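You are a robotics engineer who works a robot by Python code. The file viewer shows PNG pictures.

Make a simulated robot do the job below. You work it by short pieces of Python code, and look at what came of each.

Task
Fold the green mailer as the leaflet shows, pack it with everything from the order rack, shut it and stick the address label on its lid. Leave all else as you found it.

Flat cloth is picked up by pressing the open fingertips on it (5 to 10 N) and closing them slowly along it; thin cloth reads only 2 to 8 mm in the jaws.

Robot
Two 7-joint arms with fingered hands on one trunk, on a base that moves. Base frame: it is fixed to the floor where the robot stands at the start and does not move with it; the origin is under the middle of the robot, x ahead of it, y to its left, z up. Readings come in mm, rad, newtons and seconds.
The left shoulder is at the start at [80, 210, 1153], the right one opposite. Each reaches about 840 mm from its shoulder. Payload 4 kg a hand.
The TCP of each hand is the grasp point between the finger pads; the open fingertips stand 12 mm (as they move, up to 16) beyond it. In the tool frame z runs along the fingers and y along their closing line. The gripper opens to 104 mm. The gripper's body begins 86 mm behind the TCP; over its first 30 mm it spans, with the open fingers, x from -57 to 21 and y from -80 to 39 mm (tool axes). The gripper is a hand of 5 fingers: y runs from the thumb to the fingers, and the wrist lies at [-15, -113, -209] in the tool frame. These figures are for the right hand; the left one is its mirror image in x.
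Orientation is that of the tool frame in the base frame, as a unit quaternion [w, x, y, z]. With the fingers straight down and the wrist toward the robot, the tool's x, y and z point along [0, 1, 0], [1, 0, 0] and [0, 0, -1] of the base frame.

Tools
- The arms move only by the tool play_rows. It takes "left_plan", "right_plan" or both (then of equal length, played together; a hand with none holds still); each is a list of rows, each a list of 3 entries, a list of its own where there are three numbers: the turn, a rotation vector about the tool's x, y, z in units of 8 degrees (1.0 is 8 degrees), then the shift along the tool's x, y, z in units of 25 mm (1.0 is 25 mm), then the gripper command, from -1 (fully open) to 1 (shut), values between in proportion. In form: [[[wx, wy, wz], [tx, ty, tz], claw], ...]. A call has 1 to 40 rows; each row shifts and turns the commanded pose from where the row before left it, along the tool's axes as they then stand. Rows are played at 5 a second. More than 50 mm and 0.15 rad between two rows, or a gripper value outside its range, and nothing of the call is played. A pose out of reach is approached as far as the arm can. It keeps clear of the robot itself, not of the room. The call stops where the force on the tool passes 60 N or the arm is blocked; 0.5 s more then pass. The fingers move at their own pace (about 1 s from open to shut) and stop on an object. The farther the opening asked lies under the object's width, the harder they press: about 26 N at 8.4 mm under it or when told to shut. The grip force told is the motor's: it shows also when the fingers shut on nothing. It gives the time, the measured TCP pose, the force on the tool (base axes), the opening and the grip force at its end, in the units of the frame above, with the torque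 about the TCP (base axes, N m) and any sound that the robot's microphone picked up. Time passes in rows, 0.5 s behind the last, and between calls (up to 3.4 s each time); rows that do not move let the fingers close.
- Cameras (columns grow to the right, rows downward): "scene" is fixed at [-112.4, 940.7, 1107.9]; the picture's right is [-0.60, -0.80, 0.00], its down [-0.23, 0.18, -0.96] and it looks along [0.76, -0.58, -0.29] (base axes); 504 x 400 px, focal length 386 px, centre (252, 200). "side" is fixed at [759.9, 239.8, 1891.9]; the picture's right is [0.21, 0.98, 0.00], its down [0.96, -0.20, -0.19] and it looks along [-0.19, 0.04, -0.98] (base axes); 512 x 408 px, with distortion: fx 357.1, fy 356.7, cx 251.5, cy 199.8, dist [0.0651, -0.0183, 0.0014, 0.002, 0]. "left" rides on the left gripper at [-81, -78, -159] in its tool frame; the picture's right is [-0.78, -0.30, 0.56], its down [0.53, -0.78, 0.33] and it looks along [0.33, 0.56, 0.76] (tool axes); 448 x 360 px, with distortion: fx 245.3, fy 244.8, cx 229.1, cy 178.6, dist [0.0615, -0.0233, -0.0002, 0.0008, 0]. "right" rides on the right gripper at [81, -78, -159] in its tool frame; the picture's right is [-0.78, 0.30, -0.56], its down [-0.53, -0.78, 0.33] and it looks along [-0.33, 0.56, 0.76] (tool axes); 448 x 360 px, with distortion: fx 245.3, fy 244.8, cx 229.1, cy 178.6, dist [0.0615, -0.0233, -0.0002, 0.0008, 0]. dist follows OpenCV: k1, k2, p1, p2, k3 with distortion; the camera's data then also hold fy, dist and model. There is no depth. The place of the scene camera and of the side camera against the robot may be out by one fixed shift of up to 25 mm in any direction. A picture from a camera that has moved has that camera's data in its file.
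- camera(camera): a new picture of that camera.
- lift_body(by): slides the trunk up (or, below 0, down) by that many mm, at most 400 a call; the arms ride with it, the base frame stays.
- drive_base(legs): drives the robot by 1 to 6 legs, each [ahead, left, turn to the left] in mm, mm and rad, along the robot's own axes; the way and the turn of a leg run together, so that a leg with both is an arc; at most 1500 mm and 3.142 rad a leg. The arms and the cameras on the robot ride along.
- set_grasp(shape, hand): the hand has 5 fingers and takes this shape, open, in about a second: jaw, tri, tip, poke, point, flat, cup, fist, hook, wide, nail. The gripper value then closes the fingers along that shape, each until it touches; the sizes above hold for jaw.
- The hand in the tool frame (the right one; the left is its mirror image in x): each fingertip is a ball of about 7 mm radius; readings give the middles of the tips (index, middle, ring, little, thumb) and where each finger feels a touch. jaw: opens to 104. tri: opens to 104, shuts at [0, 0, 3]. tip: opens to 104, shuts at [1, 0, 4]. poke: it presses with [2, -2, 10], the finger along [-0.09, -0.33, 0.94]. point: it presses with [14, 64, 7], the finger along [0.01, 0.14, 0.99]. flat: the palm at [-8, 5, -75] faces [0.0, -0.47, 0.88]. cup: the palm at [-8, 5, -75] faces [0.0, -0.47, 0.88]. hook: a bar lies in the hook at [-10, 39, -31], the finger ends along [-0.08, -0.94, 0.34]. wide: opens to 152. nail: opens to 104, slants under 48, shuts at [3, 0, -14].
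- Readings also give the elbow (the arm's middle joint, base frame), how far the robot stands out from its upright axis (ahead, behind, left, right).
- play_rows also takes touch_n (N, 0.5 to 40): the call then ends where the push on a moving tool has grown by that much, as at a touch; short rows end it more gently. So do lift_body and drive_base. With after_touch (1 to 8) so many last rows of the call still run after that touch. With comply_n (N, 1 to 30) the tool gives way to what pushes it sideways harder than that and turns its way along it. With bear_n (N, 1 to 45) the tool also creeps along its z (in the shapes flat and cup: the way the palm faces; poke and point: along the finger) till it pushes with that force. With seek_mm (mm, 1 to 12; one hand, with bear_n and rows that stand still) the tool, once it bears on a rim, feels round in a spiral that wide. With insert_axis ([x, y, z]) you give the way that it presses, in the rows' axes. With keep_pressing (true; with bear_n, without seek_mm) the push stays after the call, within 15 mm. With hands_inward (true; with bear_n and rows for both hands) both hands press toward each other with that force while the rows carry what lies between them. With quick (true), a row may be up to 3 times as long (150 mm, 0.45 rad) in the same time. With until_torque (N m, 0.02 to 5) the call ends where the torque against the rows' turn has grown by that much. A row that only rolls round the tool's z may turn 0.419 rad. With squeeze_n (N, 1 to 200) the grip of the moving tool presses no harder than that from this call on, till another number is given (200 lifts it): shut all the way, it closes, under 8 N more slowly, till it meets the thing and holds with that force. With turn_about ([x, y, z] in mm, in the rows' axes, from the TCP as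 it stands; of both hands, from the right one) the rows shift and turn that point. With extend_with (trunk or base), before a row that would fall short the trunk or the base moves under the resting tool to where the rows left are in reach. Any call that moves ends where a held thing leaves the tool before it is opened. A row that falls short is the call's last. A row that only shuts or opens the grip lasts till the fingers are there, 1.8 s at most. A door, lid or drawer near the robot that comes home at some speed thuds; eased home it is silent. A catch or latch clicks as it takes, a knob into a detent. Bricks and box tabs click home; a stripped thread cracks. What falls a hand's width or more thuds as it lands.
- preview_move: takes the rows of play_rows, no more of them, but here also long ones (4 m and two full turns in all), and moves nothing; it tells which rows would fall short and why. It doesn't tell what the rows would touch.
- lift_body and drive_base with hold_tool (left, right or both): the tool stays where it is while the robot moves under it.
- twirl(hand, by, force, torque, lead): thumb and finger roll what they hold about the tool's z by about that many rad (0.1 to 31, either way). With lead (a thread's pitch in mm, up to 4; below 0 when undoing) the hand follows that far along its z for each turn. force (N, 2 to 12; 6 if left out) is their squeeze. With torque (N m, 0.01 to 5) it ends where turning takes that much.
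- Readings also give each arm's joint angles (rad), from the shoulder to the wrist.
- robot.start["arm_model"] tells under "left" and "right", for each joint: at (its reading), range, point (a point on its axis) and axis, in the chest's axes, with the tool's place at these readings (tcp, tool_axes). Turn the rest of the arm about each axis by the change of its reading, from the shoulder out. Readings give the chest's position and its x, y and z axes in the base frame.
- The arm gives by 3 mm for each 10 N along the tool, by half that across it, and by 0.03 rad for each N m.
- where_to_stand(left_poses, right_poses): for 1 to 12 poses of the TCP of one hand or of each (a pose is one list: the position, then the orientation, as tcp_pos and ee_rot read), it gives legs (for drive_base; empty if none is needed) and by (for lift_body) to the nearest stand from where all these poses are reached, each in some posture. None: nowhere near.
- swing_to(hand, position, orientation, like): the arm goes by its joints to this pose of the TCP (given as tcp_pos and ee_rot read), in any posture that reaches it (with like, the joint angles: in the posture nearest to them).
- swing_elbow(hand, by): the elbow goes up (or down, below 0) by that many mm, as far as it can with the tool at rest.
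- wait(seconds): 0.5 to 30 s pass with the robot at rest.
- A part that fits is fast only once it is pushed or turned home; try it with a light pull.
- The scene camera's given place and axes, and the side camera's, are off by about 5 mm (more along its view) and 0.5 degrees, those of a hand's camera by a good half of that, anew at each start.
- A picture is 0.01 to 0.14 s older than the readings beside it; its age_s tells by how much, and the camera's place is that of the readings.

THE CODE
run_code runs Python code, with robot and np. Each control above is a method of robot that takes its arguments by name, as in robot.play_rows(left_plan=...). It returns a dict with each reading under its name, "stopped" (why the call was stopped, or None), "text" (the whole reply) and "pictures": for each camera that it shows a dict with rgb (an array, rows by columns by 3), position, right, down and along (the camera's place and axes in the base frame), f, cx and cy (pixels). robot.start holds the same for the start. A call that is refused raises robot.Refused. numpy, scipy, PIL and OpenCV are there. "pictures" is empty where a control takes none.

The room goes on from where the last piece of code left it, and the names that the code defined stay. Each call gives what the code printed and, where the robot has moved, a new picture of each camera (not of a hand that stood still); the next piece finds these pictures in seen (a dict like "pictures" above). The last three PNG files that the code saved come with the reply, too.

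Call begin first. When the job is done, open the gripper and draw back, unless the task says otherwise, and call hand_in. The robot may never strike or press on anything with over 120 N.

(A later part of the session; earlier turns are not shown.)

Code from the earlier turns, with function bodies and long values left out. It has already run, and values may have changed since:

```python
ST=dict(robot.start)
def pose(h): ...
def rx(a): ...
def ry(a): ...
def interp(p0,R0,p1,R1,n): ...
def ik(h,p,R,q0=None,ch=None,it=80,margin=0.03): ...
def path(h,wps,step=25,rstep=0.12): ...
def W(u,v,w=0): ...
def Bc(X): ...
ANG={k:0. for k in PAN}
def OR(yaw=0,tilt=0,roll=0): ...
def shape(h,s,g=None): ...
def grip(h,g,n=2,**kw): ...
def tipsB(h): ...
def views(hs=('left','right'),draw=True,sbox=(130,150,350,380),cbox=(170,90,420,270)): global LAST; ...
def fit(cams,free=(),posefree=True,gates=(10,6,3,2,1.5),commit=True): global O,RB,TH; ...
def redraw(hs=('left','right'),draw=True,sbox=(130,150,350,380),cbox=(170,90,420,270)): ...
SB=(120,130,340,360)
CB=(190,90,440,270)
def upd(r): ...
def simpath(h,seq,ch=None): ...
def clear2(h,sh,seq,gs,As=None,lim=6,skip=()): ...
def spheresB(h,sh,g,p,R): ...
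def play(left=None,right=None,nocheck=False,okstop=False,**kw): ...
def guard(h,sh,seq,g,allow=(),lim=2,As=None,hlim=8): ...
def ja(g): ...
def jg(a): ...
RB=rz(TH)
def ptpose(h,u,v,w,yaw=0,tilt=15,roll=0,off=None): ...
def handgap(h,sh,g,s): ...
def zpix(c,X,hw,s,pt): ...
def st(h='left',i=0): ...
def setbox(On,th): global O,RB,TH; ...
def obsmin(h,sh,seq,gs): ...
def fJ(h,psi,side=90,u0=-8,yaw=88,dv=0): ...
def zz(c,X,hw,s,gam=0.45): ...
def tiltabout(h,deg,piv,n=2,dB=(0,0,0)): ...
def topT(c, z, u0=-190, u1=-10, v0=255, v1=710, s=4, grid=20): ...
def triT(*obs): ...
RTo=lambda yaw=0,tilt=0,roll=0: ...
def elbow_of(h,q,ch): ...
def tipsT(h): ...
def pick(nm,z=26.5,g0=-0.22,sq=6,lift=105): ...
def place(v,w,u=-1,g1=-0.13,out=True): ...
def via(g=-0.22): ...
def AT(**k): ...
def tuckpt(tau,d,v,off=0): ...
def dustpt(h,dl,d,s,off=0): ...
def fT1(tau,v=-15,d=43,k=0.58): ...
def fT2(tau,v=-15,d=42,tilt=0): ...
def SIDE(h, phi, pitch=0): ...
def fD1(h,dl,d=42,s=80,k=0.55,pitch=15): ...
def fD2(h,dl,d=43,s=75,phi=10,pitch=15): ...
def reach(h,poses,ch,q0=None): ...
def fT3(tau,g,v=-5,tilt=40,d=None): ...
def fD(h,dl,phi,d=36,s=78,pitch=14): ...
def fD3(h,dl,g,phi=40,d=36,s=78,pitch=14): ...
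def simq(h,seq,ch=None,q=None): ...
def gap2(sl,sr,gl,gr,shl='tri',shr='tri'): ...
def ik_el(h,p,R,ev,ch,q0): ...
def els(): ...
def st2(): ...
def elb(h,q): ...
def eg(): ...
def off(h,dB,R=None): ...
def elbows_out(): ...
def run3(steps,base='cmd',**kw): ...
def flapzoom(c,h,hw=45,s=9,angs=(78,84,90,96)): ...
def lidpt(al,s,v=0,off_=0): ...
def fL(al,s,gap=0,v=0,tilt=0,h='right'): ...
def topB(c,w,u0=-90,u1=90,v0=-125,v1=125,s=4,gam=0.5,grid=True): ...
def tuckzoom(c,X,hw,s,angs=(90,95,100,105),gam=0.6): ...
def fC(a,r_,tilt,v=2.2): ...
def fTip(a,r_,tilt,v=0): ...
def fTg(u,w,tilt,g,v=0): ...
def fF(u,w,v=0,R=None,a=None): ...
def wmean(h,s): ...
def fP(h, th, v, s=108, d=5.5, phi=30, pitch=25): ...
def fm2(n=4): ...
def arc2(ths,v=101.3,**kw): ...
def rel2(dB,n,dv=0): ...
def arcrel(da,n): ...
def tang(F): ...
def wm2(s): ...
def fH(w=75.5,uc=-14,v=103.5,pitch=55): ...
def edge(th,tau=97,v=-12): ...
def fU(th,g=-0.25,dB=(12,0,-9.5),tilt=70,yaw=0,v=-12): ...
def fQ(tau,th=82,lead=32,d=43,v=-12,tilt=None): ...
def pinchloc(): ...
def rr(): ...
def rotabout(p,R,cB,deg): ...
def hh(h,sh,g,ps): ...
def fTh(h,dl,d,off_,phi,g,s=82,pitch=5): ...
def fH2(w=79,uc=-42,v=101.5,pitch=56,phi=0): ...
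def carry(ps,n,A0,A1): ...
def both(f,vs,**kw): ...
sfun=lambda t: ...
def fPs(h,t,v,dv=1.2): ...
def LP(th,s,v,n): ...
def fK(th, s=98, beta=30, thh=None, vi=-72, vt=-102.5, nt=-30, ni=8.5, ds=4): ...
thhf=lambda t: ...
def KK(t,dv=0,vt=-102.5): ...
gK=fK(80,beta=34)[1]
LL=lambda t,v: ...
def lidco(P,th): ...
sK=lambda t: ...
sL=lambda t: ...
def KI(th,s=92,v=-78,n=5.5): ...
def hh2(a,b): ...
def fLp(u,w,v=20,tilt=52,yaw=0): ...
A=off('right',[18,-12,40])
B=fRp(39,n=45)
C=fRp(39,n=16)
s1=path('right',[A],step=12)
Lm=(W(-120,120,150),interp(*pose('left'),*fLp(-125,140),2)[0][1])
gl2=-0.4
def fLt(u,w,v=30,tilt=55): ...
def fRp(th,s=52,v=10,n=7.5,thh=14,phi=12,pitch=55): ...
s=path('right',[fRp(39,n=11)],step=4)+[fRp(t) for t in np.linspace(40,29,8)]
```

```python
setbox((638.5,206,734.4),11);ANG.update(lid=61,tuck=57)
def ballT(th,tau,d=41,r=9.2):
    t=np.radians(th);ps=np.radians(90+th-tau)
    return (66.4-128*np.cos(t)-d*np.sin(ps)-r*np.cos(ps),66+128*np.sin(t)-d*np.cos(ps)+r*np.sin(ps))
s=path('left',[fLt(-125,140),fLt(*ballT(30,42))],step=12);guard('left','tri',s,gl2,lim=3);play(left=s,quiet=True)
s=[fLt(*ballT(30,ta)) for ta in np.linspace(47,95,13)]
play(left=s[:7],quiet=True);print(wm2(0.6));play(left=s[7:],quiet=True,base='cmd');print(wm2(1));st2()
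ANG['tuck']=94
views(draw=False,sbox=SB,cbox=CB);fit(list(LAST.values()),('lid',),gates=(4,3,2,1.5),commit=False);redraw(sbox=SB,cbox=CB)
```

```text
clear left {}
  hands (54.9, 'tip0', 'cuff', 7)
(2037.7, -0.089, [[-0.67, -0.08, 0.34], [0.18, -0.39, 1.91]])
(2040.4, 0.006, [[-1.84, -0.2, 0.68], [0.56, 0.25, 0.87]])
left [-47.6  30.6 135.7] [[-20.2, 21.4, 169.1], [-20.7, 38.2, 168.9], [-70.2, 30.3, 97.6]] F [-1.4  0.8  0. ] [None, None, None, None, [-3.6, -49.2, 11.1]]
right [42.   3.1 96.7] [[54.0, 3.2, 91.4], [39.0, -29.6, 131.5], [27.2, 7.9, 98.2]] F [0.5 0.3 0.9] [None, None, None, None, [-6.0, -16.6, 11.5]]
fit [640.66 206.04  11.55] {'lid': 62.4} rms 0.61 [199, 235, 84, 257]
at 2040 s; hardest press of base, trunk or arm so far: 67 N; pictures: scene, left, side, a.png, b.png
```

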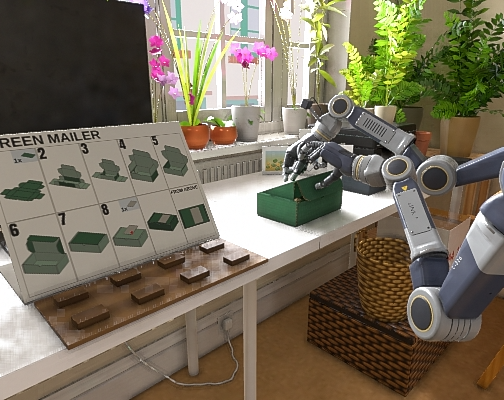

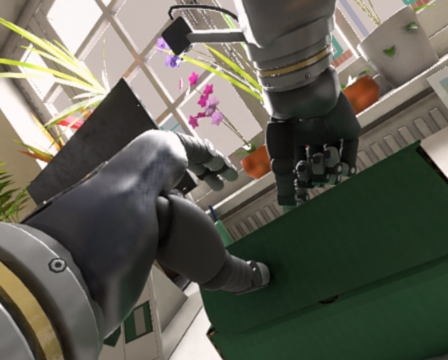

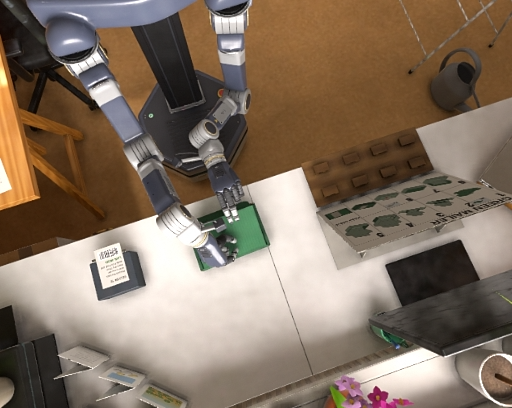

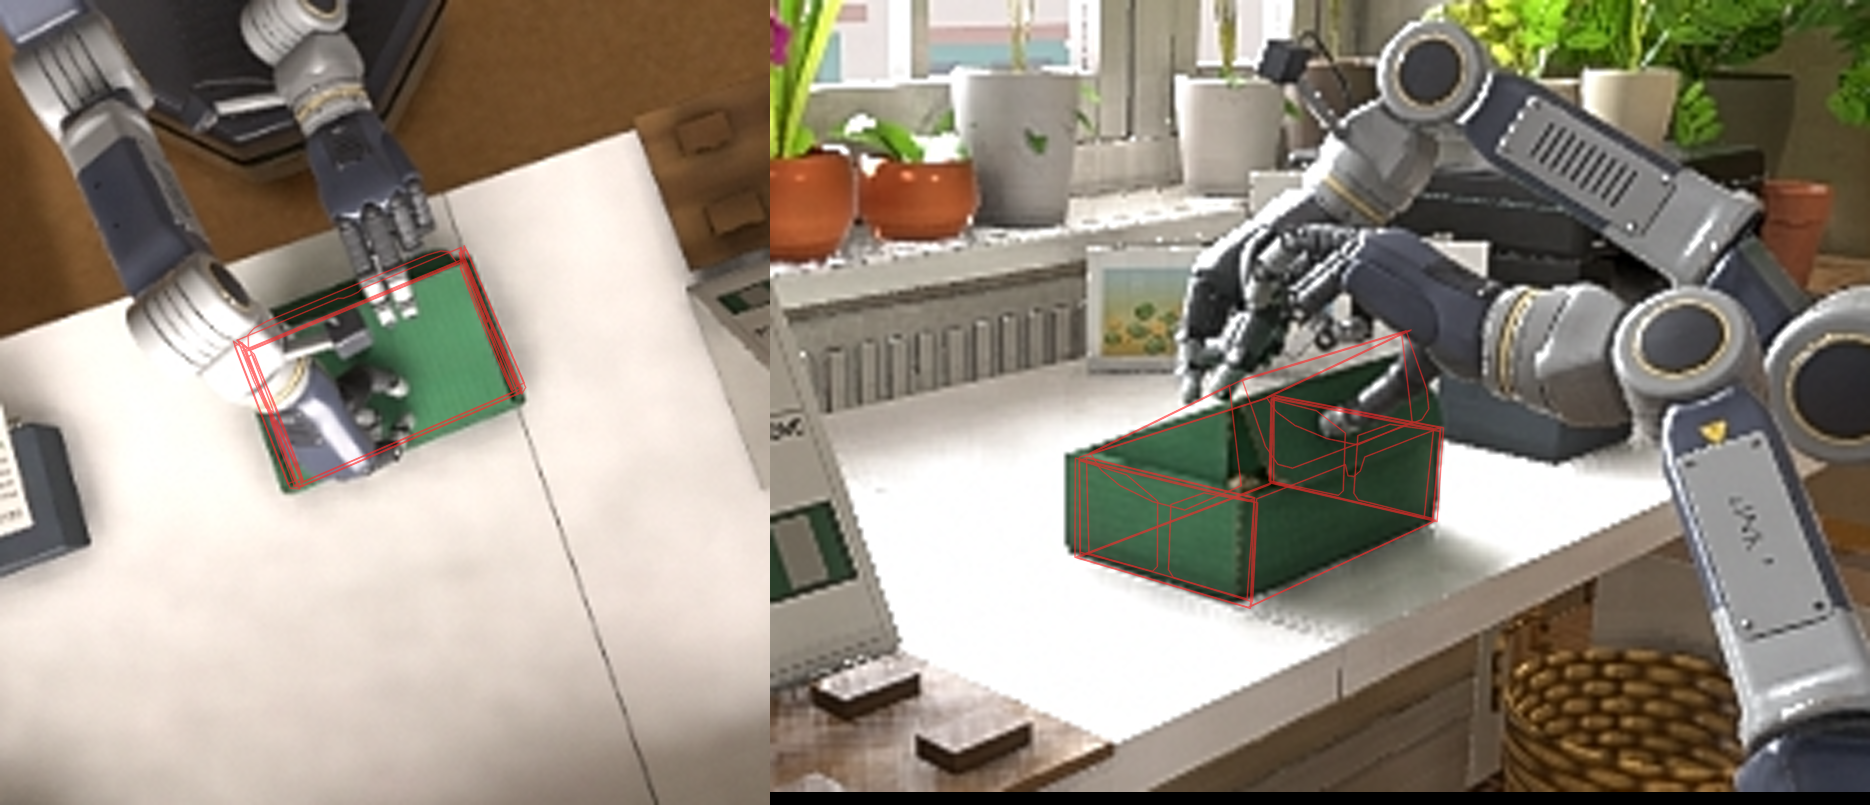

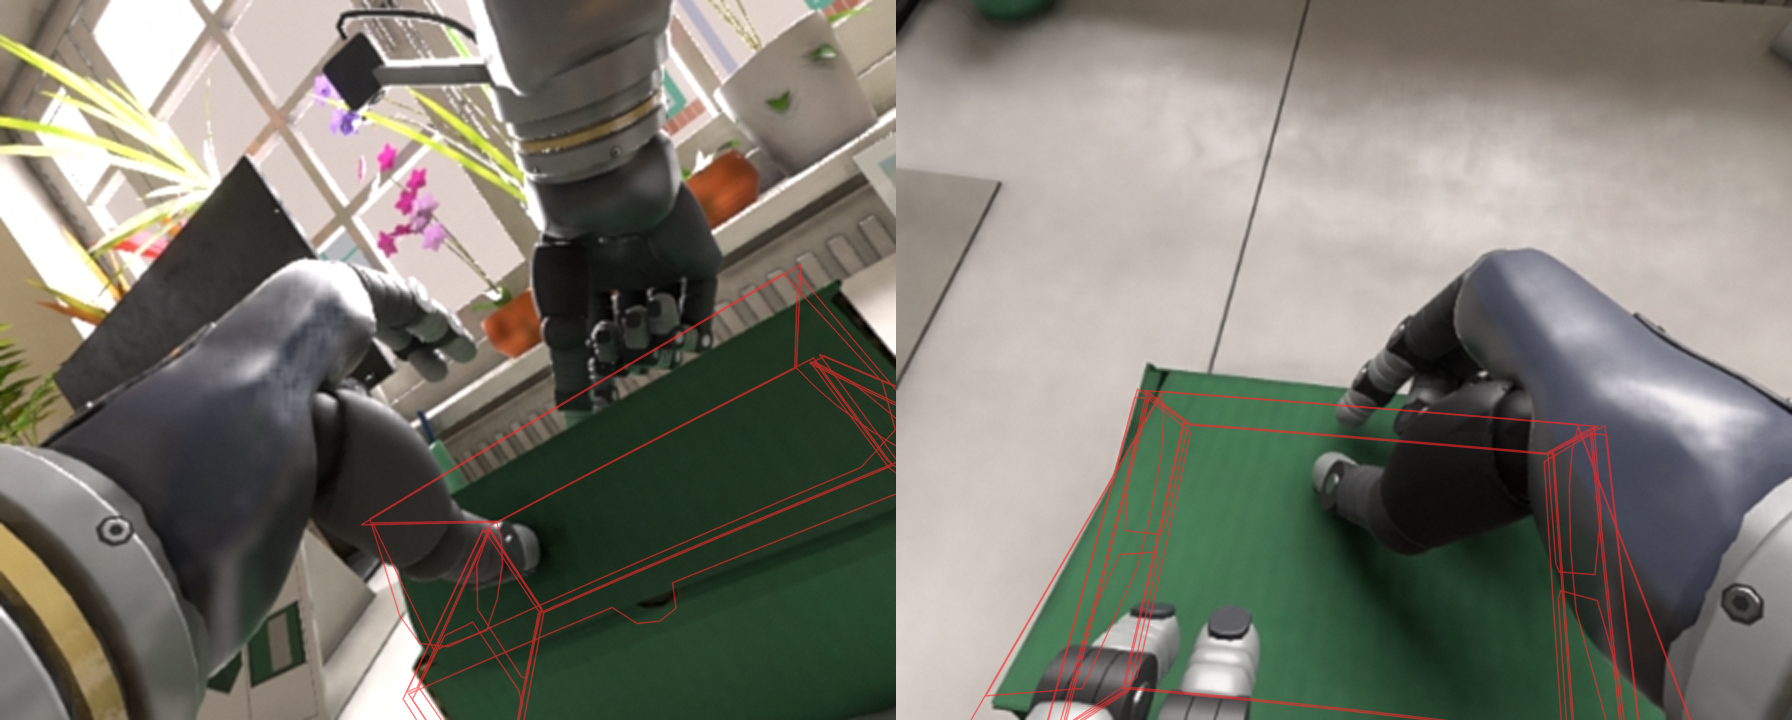

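```python
play(left=path('left',[off('left',[-16,0,14]),off('left',[-55,0,45])],step=7),quiet=True)
play(right=path('right',[off('right',[14,0,32])],step=7),quiet=True);upd(robot.wait(seconds=1))
setbox((647,206.5,734.4),11);ANG.update(lid=57,tuck=60)
views(draw=False,sbox=SB,cbox=CB);fit(list(LAST.values()),('lid',),gates=(6,4,3,2,1.5));redraw(sbox=SB,cbox=CB)
def fB(u=76,w=57,v=10,phi=20,pitch=55,g=-0.3):
    R=SIDE('right',phi,pitch);return (W(u,v,w)-R@[0,-ja(g),3.2],R)
for phi in (0,10,20):
  for pitch in (45,55,65):
    for g in (0.2,-0.5):
      ps=fB(phi=phi,pitch=pitch,g=g);q,e1,e2=ik('right',*ps,it=200);print(phi,pitch,g,q.round(2),round(e1+e2,1),clear2('right','tip',[ps],[g],As=[AT(lid=56)],lim=8),obsmin('right','tip',[ps],[g])['table'])
```

```text
fit [645.1  207.25   8.42] {'lid': 54.7} rms 0.56 [295, 316, 84, 378]
0 45 0.2 [-0.14  1.33  0.16  0.35  0.54 -0.95  0.14] 0.1 {('thumb', 'back'): (-3.8, 0), ('thumbtip', 'back'): (-3.1, 0), ('thumb', 'lid'): (-5.2, 0), ('thumbtip', 'lid'): (-4.2, 0)} (49, 'tip0')
0 45 -0.5 [-0.12  1.47  0.19  0.06  0.57 -0.83  0.04] 3.1 {('thumb', 'back'): (-3.8, 0), ('thumbtip', 'back'): (-3.1, 0), ('thumb', 'lid'): (-5.2, 0), ('thumbtip', 'lid'): (-4.2, 0)} (49, 'tip0')
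0 55 0.2 [-0.17  1.38  0.06  0.32  0.41 -0.97  0.22] 0.1 {('thumb', 'back'): (-1.9, 0), ('thumbtip', 'back'): (-3.1, 0), ('thumb', 'lid'): (-3.7, 0), ('thumbtip', 'lid'): (-2.7, 0)} (49, 'tip0')
0 55 -0.5 [-0.16  1.51  0.09  0.06  0.43 -0.85  0.15] 4.4 {('thumb', 'back'): (-1.9, 0), ('thumbtip', 'back'): (-3.1, 0), ('thumb', 'lid'): (-3.7, 0), ('thumbtip', 'lid'): (-2.7, 0)} (49, 'tip0')
0 65 0.2 [-0.21  1.46 -0.03  0.24  0.29 -0.98  0.28] 0.1 {('thumb', 'back'): (-0.5, 0), ('thumbtip', 'back'): (-3.1, 0), ('thumb', 'lid'): (-2.5, 0), ('thumbtip', 'lid'): (-2.7, 0)} (49, 'tip0')
0 65 -0.5 [-0.2   1.54 -0.02  0.06  0.31 -0.88  0.24] 8.0 {('thumb', 'back'): (-0.5, 0), ('thumbtip', 'back'): (-3.1, 0), ('thumb', 'lid'): (-2.5, 0), ('thumbtip', 'lid'): (-2.7, 0)} (49, 'tip0')
10 45 0.2 [-0.18  1.19  0.1   0.62  0.4  -0.95  0.44] 0.2 {('thumb', 'back'): (-3.8, 0), ('thumbtip', 'back'): (-4.1, 0), ('cuff', 'lid'): (5.4, 0), ('thumb', 'lid'): (-6.4, 0), ('thumbtip', 'lid'): (-5.4, 0), ('cuff', 'dustR'): (6.2, 0)} (49, 'tip0')
10 45 -0.5 [-0.16  1.28  0.11  0.44  0.42 -0.87  0.38] 0.0 {('thumb', 'back'): (-3.8, 0), ('thumbtip', 'back'): (-4.1, 0), ('thumb', 'lid'): (-6.4, 0), ('thumbtip', 'lid'): (-5.4, 0)} (49, 'tip0')
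10 55 0.2 [-0.19  1.27  0.01  0.55  0.27 -1.    0.51] 0.1 {('thumb', 'back'): (-1.9, 0), ('thumbtip', 'back'): (-3.9, 0), ('thumb', 'lid'): (-4.6, 0), ('thumbtip', 'lid'): (-3.6, 0)} (49, 'tip0')
10 55 -0.5 [-0.19  1.37  0.02  0.35  0.29 -0.91  0.46] 0.0 {('thumb', 'back'): (-1.9, 0), ('thumbtip', 'back'): (-3.9, 0), ('thumb', 'lid'): (-4.6, 0), ('thumbtip', 'lid'): (-3.6, 0)} (49, 'tip0')
10 65 0.2 [-0.22  1.36 -0.09  0.43  0.16 -1.03  0.55] 0.1 {('thumb', 'back'): (-0.5, 0), ('thumbtip', 'back'): (-3.7, 0), ('thumb', 'lid'): (-3.1, 0), ('thumbtip', 'lid'): (-3.2, 0)} (49, 'tip0')
10 65 -0.5 [-0.22  1.49 -0.07  0.17  0.18 -0.91  0.51] 0.2 {('thumb', 'back'): (-0.5, 0), ('thumbtip', 'back'): (-3.7, 0), ('thumb', 'lid'): (-3.1, 0), ('thumbtip', 'lid'): (-3.2, 0)} (49, 'tip0')
20 45 0.2 [-0.21  1.1   0.04  0.78  0.22 -0.94  0.74] 0.1 {('f3', 'back'): (1.5, 0), ('thumb', 'back'): (-3.8, 0), ('thumbtip', 'back'): (-4.9, 0), ('palm', 'lid'): (3.6, 0), ('cuff', 'lid'): (-8.1, 0), ('wrist', 'lid'): (7.8, 0), ('f3', 'lid'): (1.3, 0), ('thumbbase', 'lid'): (5.8, 0), ('thumb', 'lid'): (-7.3, 0), ('thumbtip', 'lid'): (-6.3, 0), ('cuff', 'tuck'): (-7.1, 0), ('palm', 'dustR'): (5.0, 0), ('cuff', 'dustR'): (-5.3, 0)} (49, 'tip0')
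20 45 -0.5 [-0.19  1.17  0.05  0.65  0.24 -0.89  0.7 ] 0.2 {('thumb', 'back'): (-3.8, 0), ('thumbtip', 'back'): (-4.9, 0), ('cuff', 'lid'): (1.9, 0), ('wrist', 'lid'): (6.4, 0), ('thumb', 'lid'): (-7.3, 0), ('thumbtip', 'lid'): (-6.3, 0), ('cuff', 'tuck'): (4.4, 0), ('cuff', 'dustR'): (2.7, 0)} (49, 'tip0')
20 55 0.2 [-0.22  1.2  -0.05  0.68  0.11 -1.03  0.78] 0.1 {('thumb', 'back'): (-1.9, 0), ('thumbtip', 'back'): (-4.5, 0), ('thumb', 'lid'): (-5.3, 0), ('thumbtip', 'lid'): (-4.3, 0)} (49, 'tip0')
20 55 -0.5 [-0.21  1.27 -0.04  0.54  0.13 -0.96  0.75] 0.1 {('thumb', 'back'): (-1.9, 0), ('thumbtip', 'back'): (-4.5, 0), ('thumb', 'lid'): (-5.3, 0), ('thumbtip', 'lid'): (-4.3, 0)} (49, 'tip0')
20 65 0.2 [-0.25  1.32 -0.13  0.53  0.03 -1.08  0.8 ] 0.1 {('thumb', 'back'): (-0.5, 0), ('thumbtip', 'back'): (-4.0, 0), ('thumb', 'lid'): (-3.5, 0), ('thumbtip', 'lid'): (-3.6, 0)} (49, 'tip0')
20 65 -0.5 [-0.24  1.4  -0.13  0.35  0.04 -0.99  0.78] 0.3 {('thumb', 'back'): (-0.5, 0), ('thumbtip', 'back'): (-4.0, 0), ('thumb', 'lid'): (-3.5, 0), ('thumbtip', 'lid'): (-3.6, 0)} (49, 'tip0')
at 2045 s; hardest press of base, trunk or arm so far: 67 N; pictures: scene, right, left, side, a.png, b.png
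```

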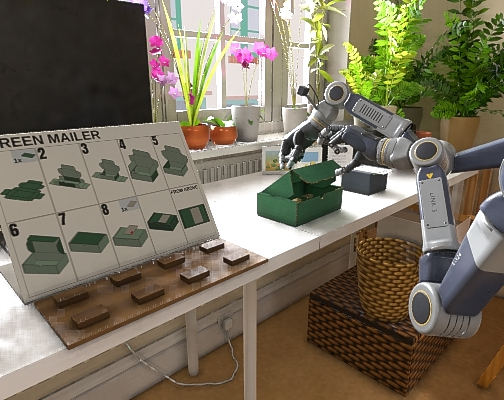

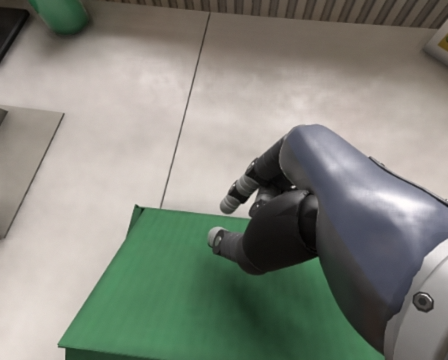

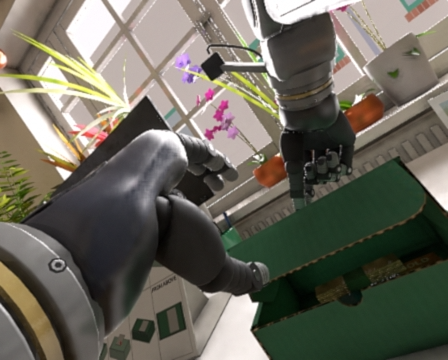

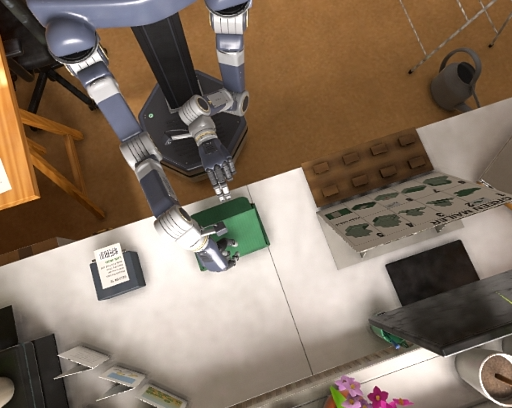

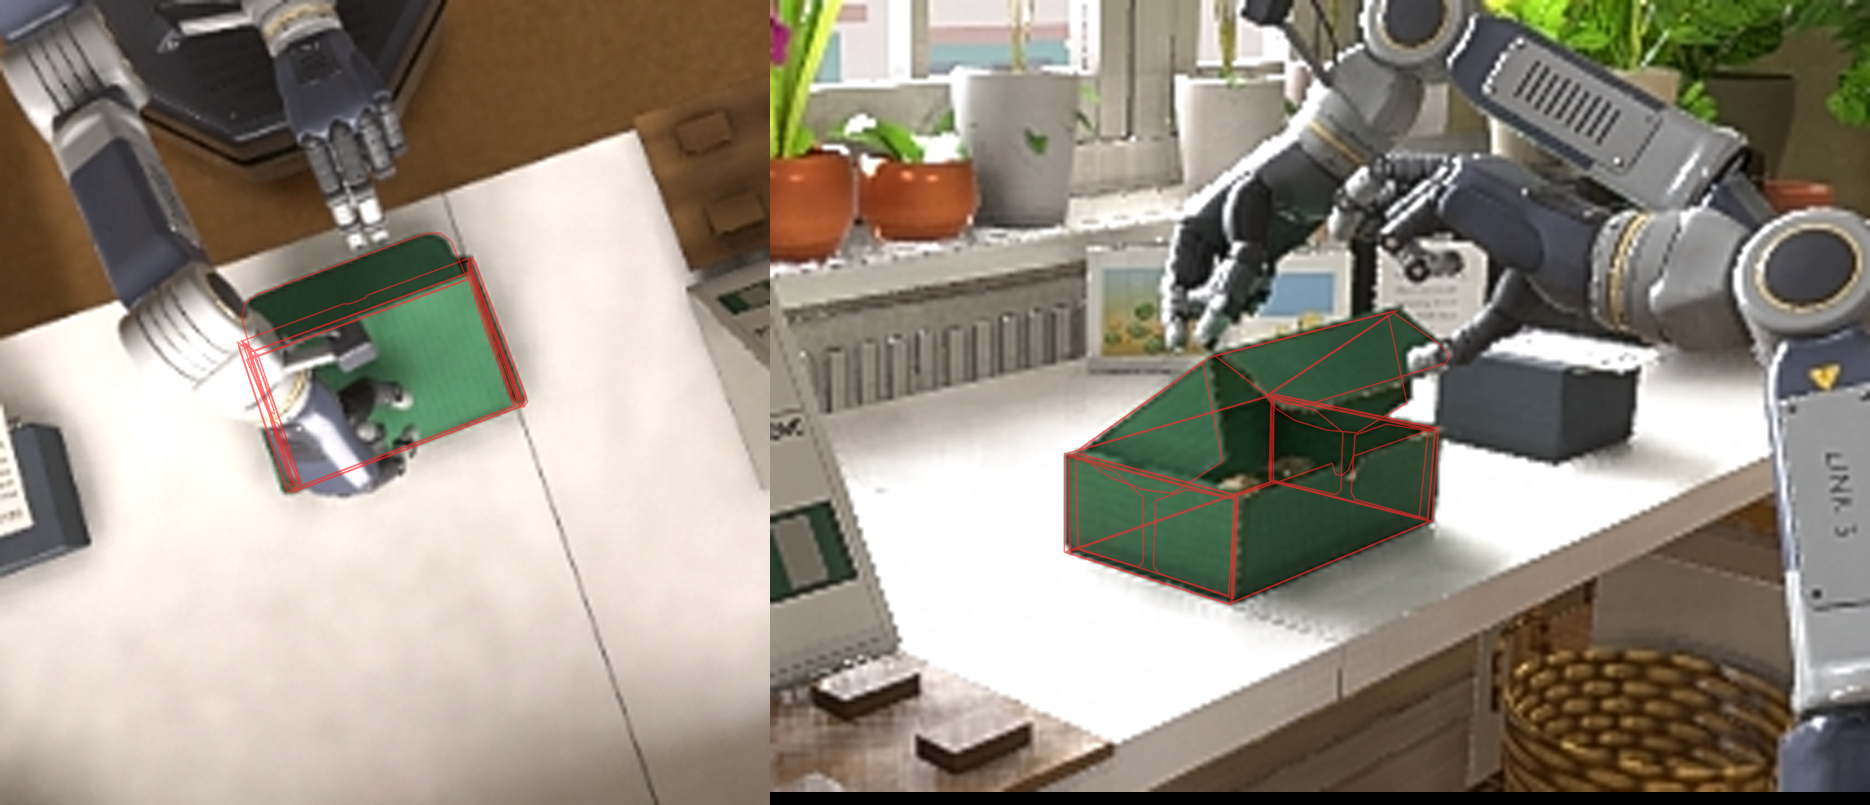

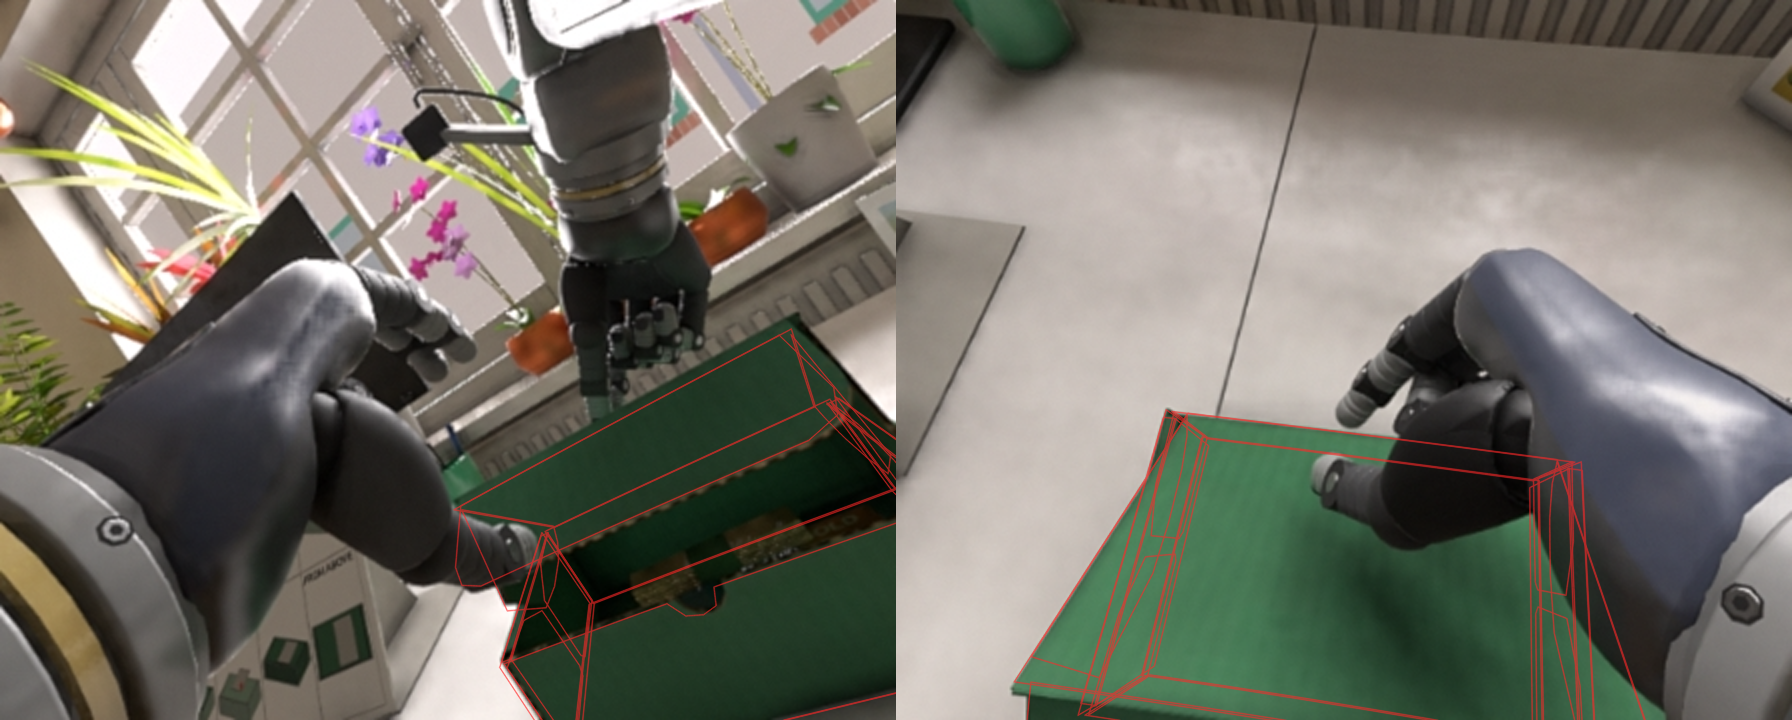

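```python
setbox((644.5,205.3,734.4),9.0);ANG.update(lid=55,tuck=60)
kb=dict(v=12,phi=15,pitch=60,g=0.75)
s=path('right',[fB(u=80,w=115,**kb),fB(u=90,w=85,**kb),fB(u=90,w=61,**kb)],step=10,rstep=0.08)
guard('right','tip',s,0.75,lim=2);print(simpath('right',s)[:3]);play(right=s,quiet=True);eg()
for u in (87,85,83.5,82,80.5,79,77.5,76):
    play(right=[fB(u=u,w=61,**kb)],quiet=True,base='cmd');F=wmean('right',0.5);print(u,F,tipsB('right')[4].round(1),ST.get('right_touch'))
    if ST.get('right_touch'): break
views(draw=False,sbox=SB,cbox=CB);fit(list(LAST.values()),('lid',),gates=(4,3,2,1.5),commit=False);redraw(sbox=SB,cbox=CB)
```

```text
clear right {}
  hands (49.1, 'wrist', 'tip0', 11)
(np.float64(-1.0412291667335907), np.float64(0.514478256141533), np.float64(0.20706870107335104))
elbows [[197.0, 171.0, -274.0], [354.0, -149.0, -102.0]] j6 -1.141 -1.051
 elbow gap 396.0
87 [-0.   -0.4  -0.13] [83.9 13.1 61. ] None
85 [ 0.19 -0.28  0.22] [82.3 12.  61.3] None
83.5 [-0.02  0.25  0.33] [82.  12.1 61.6] None
82 [-0.13 -0.03  0.23] [78.8 13.  60.3] None
80.5 [-0.13  0.08 -0.07] [78.9 12.4 60.1] None
79 [0.63 0.28 0.46] [79.8 13.2 60.9] [None, None, None, None, [-3.2, -25.8, -6.4]]
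fit [643.42 206.8    8.13] {'lid': 53.3} rms 0.56 [253, 311, 81, 180]
at 2055 s; hardest press of base, trunk or arm so far: 67 N; pictures: scene, right, side, a.png, b.png
```

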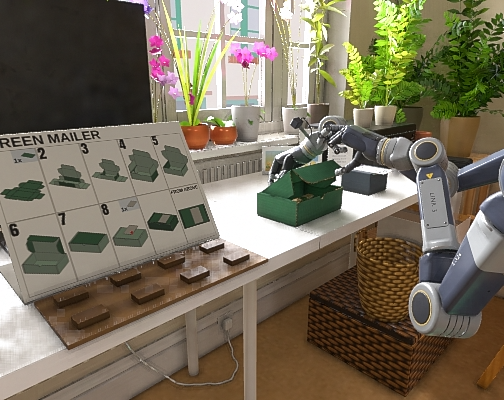

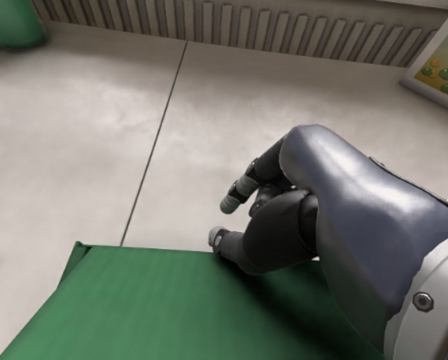

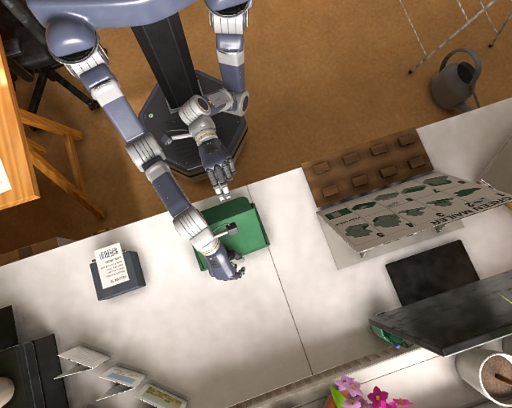

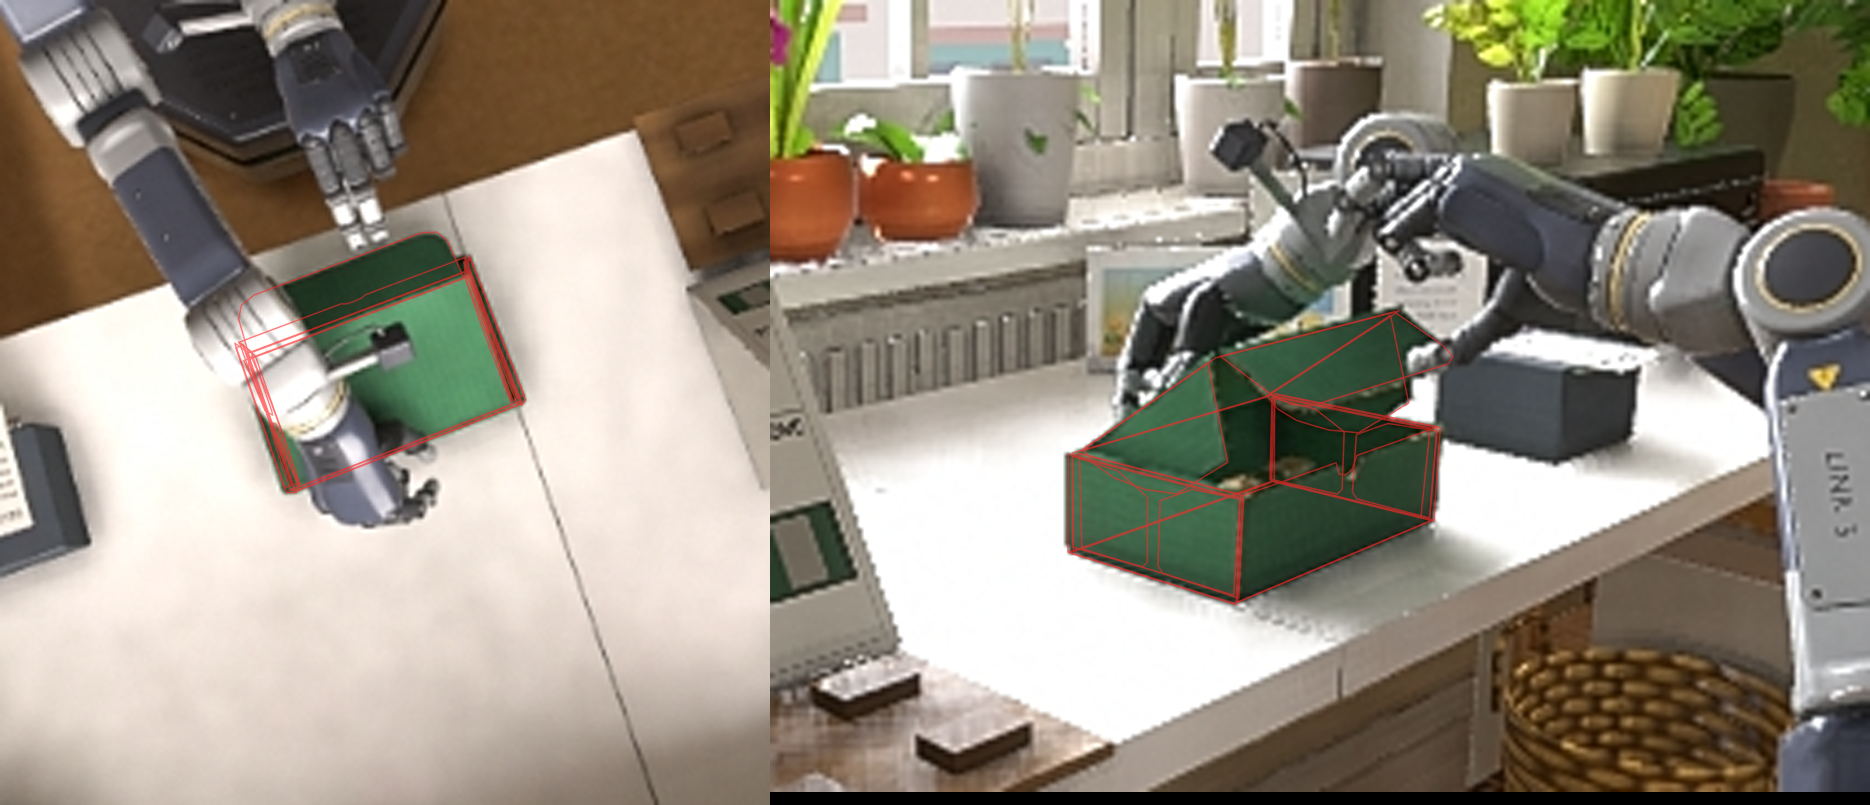

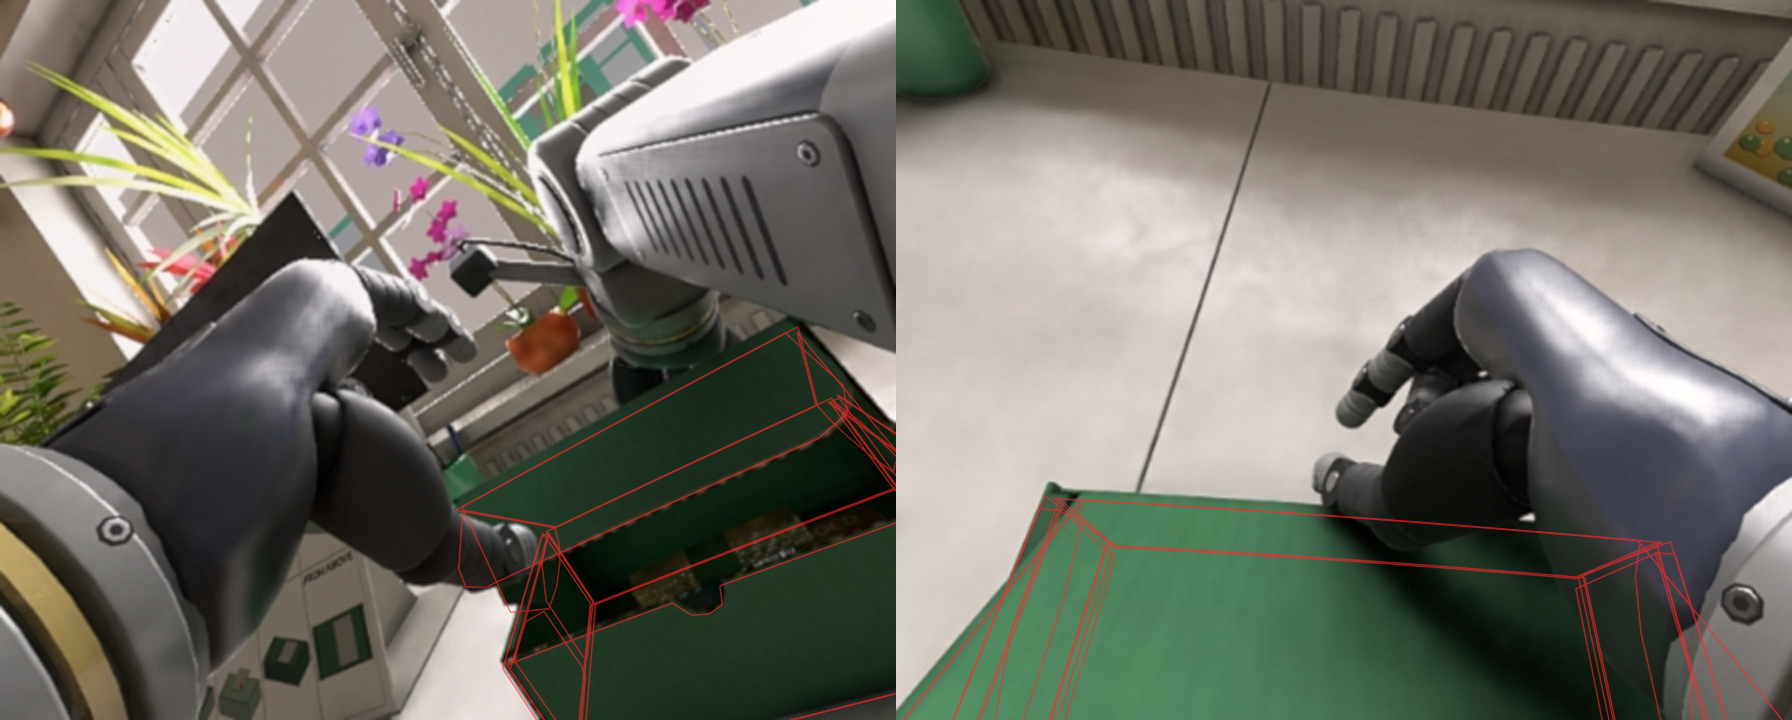

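```python
def fLh(th,tau,d=40,r=10.5,s=111,n=8.5,v=36,yaw=-18,L=None):
    ut,wt=ballT(th,tau,d,r);F=LP(th,s,0,n);du,dw=F[0]-ut,F[2]-wt
    dh=du/np.cos(np.radians(yaw));tilt=np.degrees(np.arctan2(dw,dh));Ln=np.hypot(dh,dw)
    R=OR(yaw,tilt);return (W(ut,v,wt)-R@[0,-(Ln/2 if L is None else L),3.2],R),Ln/2
for th in (36,28,24): ps,a=fLh(th,103);print(th,a,jg(a),Bc(ps[0]).round(1))
aL=fLh(28,103)[1];gl2=jg(aL)
def armgap(h,sh,g,ps):
    o='right' if h=='left' else 'left';E=Bc(np.array(ST[o+'_elbow']));p,R=pose(o);Wr=Bc(p+R@np.array([-15 if o=='right' else 15,-113,-209]))
    n1,X,r=spheresB(h,sh,g,*ps);d=Wr-E;t=np.clip((X-E)@d/(d@d),0,1);D=np.linalg.norm(X-(E+t[:,None]*d),axis=1)-r-48;return round(D.min(),1),n1[D.argmin()]
R36=fLh(36,103)[0][1]
def TP(u,w,R=R36,v=36): return (W(u,v,w)-R@[0,-aL,3.2],R)
appr=[TP(-125,150),TP(*ballT(36.5,48,49,10.5))]
s=path('left',appr,step=10,rstep=0.08);guard('left','tri',s,gl2,lim=2);print([armgap('left','tri',gl2,x) for x in s[::2]],simpath('left',s)[:3])
tas=np.linspace(52,100,13);push=[TP(*ballT(36.5,ta,np.interp(ta,[52,100],[49,38]),10.5)) for ta in tas]
guard('left','tri',push,gl2,allow=('tuck','lid'),As=[AT(lid=54.5,tuck=ta) for ta in tas]);print([armgap('left','tri',gl2,x) for x in push[::3]])
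for th in (30,24): print(armgap('left','tri',gl2,fLh(th,103,L=aL)[0]),clear2('left','tri',[fLh(th,103,L=aL)[0]],[gl2],As=[AT(lid=91-th,tuck=103)],lim=10),hh('left','tri',gl2,fLh(th,103,L=aL)[0]))
```

```text
36 27.304587164150337 0.2305928013788332 [-42.3  29.4 126. ]
28 27.13885614624757 0.2369670712981704 [-49.6  30.3 110.3]
24 27.05373301616794 0.24024103783969464 [-52.4  30.8 102.1]
clear left {}
  hands (33.8, 'f0', 'wrist', 10)
[(np.float64(30.4), 'cam'), (np.float64(48.1), 'f0'), (np.float64(46.6), 'f0'), (np.float64(44.8), 'f0'), (np.float64(42.4), 'f0'), (np.float64(40.8), 'f0')] (np.float64(-1.1665978719319294), np.float64(0.5353329352167413), np.float64(0.09225162276148893))
clear left {('thumbtip', 'tuck'): (2.8, 12), ('tip0', 'lid'): (-0.7, 9), ('tip1', 'lid'): (2.7, 8), ('tip0', 'tuck'): (0.4, 8), ('tip1', 'tuck'): (4.1, 6)}
  hands (34.8, 'f0', 'wrist', 0)
[(np.float64(41.8), 'f0'), (np.float64(44.8), 'f0'), (np.float64(47.5), 'f0'), (np.float64(48.6), 'palm'), (np.float64(46.2), 'cam')]
(np.float64(46.7), 'cam') {('tip0', 'lid'): (-1.2, 0), ('tip1', 'lid'): (1.6, 0), ('tip0', 'tuck'): (7.3, 0), ('thumbtip', 'tuck'): (2.7, 0)} (44.7, 'f0', 'cuff')
(np.float64(51.6), 'cam') {('thumbtip', 'front'): (8.2, 0), ('tip0', 'lid'): (-0.7, 0), ('tip1', 'lid'): (1.6, 0), ('tip0', 'tuck'): (7.5, 0), ('thumbtip', 'tuck'): (2.6, 0)} (54.2, 'f0', 'cuff')
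at 2055 s; hardest press of base, trunk or arm so far: 67 N; pictures: none, as the robot has not moved
```

```python
Rp=R36@rx(-10)
print(np.degrees(np.arccos(-(Rp[:,2])[2])),np.degrees(np.arccos(-(R36[:,2])[2])))
appr=[TP(-125,150,Rp),TP(*ballT(36.5,48,49,10.5),Rp)]
s=path('left',appr,step=10,rstep=0.08);gs=list(np.interp(np.arange(len(s)),[0,4],[-0.4,gl2]));guard('left','tri',s,gs,lim=2)
play(left=s,gl=gs,quiet=True);grip('left',gl2,2)
push=[TP(*ballT(36.5,ta,np.interp(ta,[52,100],[49,38]),10.5),Rp) for ta in tas]
play(left=push[:7],quiet=True);print(wm2(0.6));play(left=push[7:],quiet=True,base='cmd');print(wm2(1));st2()
ANG['tuck']=98
views(draw=False,sbox=SB,cbox=CB);fit(list(LAST.values()),('lid',),gates=(4,3,2,1.5),commit=False);redraw(sbox=SB,cbox=CB)
```

```text
42.82443611740011 32.82443611740012
clear left {}
  hands (37.4, 'f0', 'wrist', 9)
(2059.8, 0.02, [[-0.79, -0.29, 0.28], [0.02, -0.12, 0.12]])
(2062.5, -0.047, [[-2.12, 0.64, 1.48], [1.67, -0.92, 0.8]])
left [-48.1  31.1 132.8] [[-29.6, 15.8, 148.3], [-23.7, 32.4, 147.5], [-65.9, 37.2, 112.0]] F [-2.7  0.6  1. ] [None, None, None, None, [6.2, -30.5, 11.9]]
right [92.4  8.9 64.4] [[105.3, 8.2, 62.0], [80.6, -20.3, 100.4], [79.0, 13.8, 62.3]] F [ 2.4 -0.8  0.7] [None, None, None, None, [-3.1, -26.3, -6.1]]
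fit [646.84 206.8    9.97] {'lid': 54.1} rms 0.61 [226, 263, 104, 81]
at 2062 s; hardest press of base, trunk or arm so far: 67 N; pictures: scene, left, side, a.png, b.png
```

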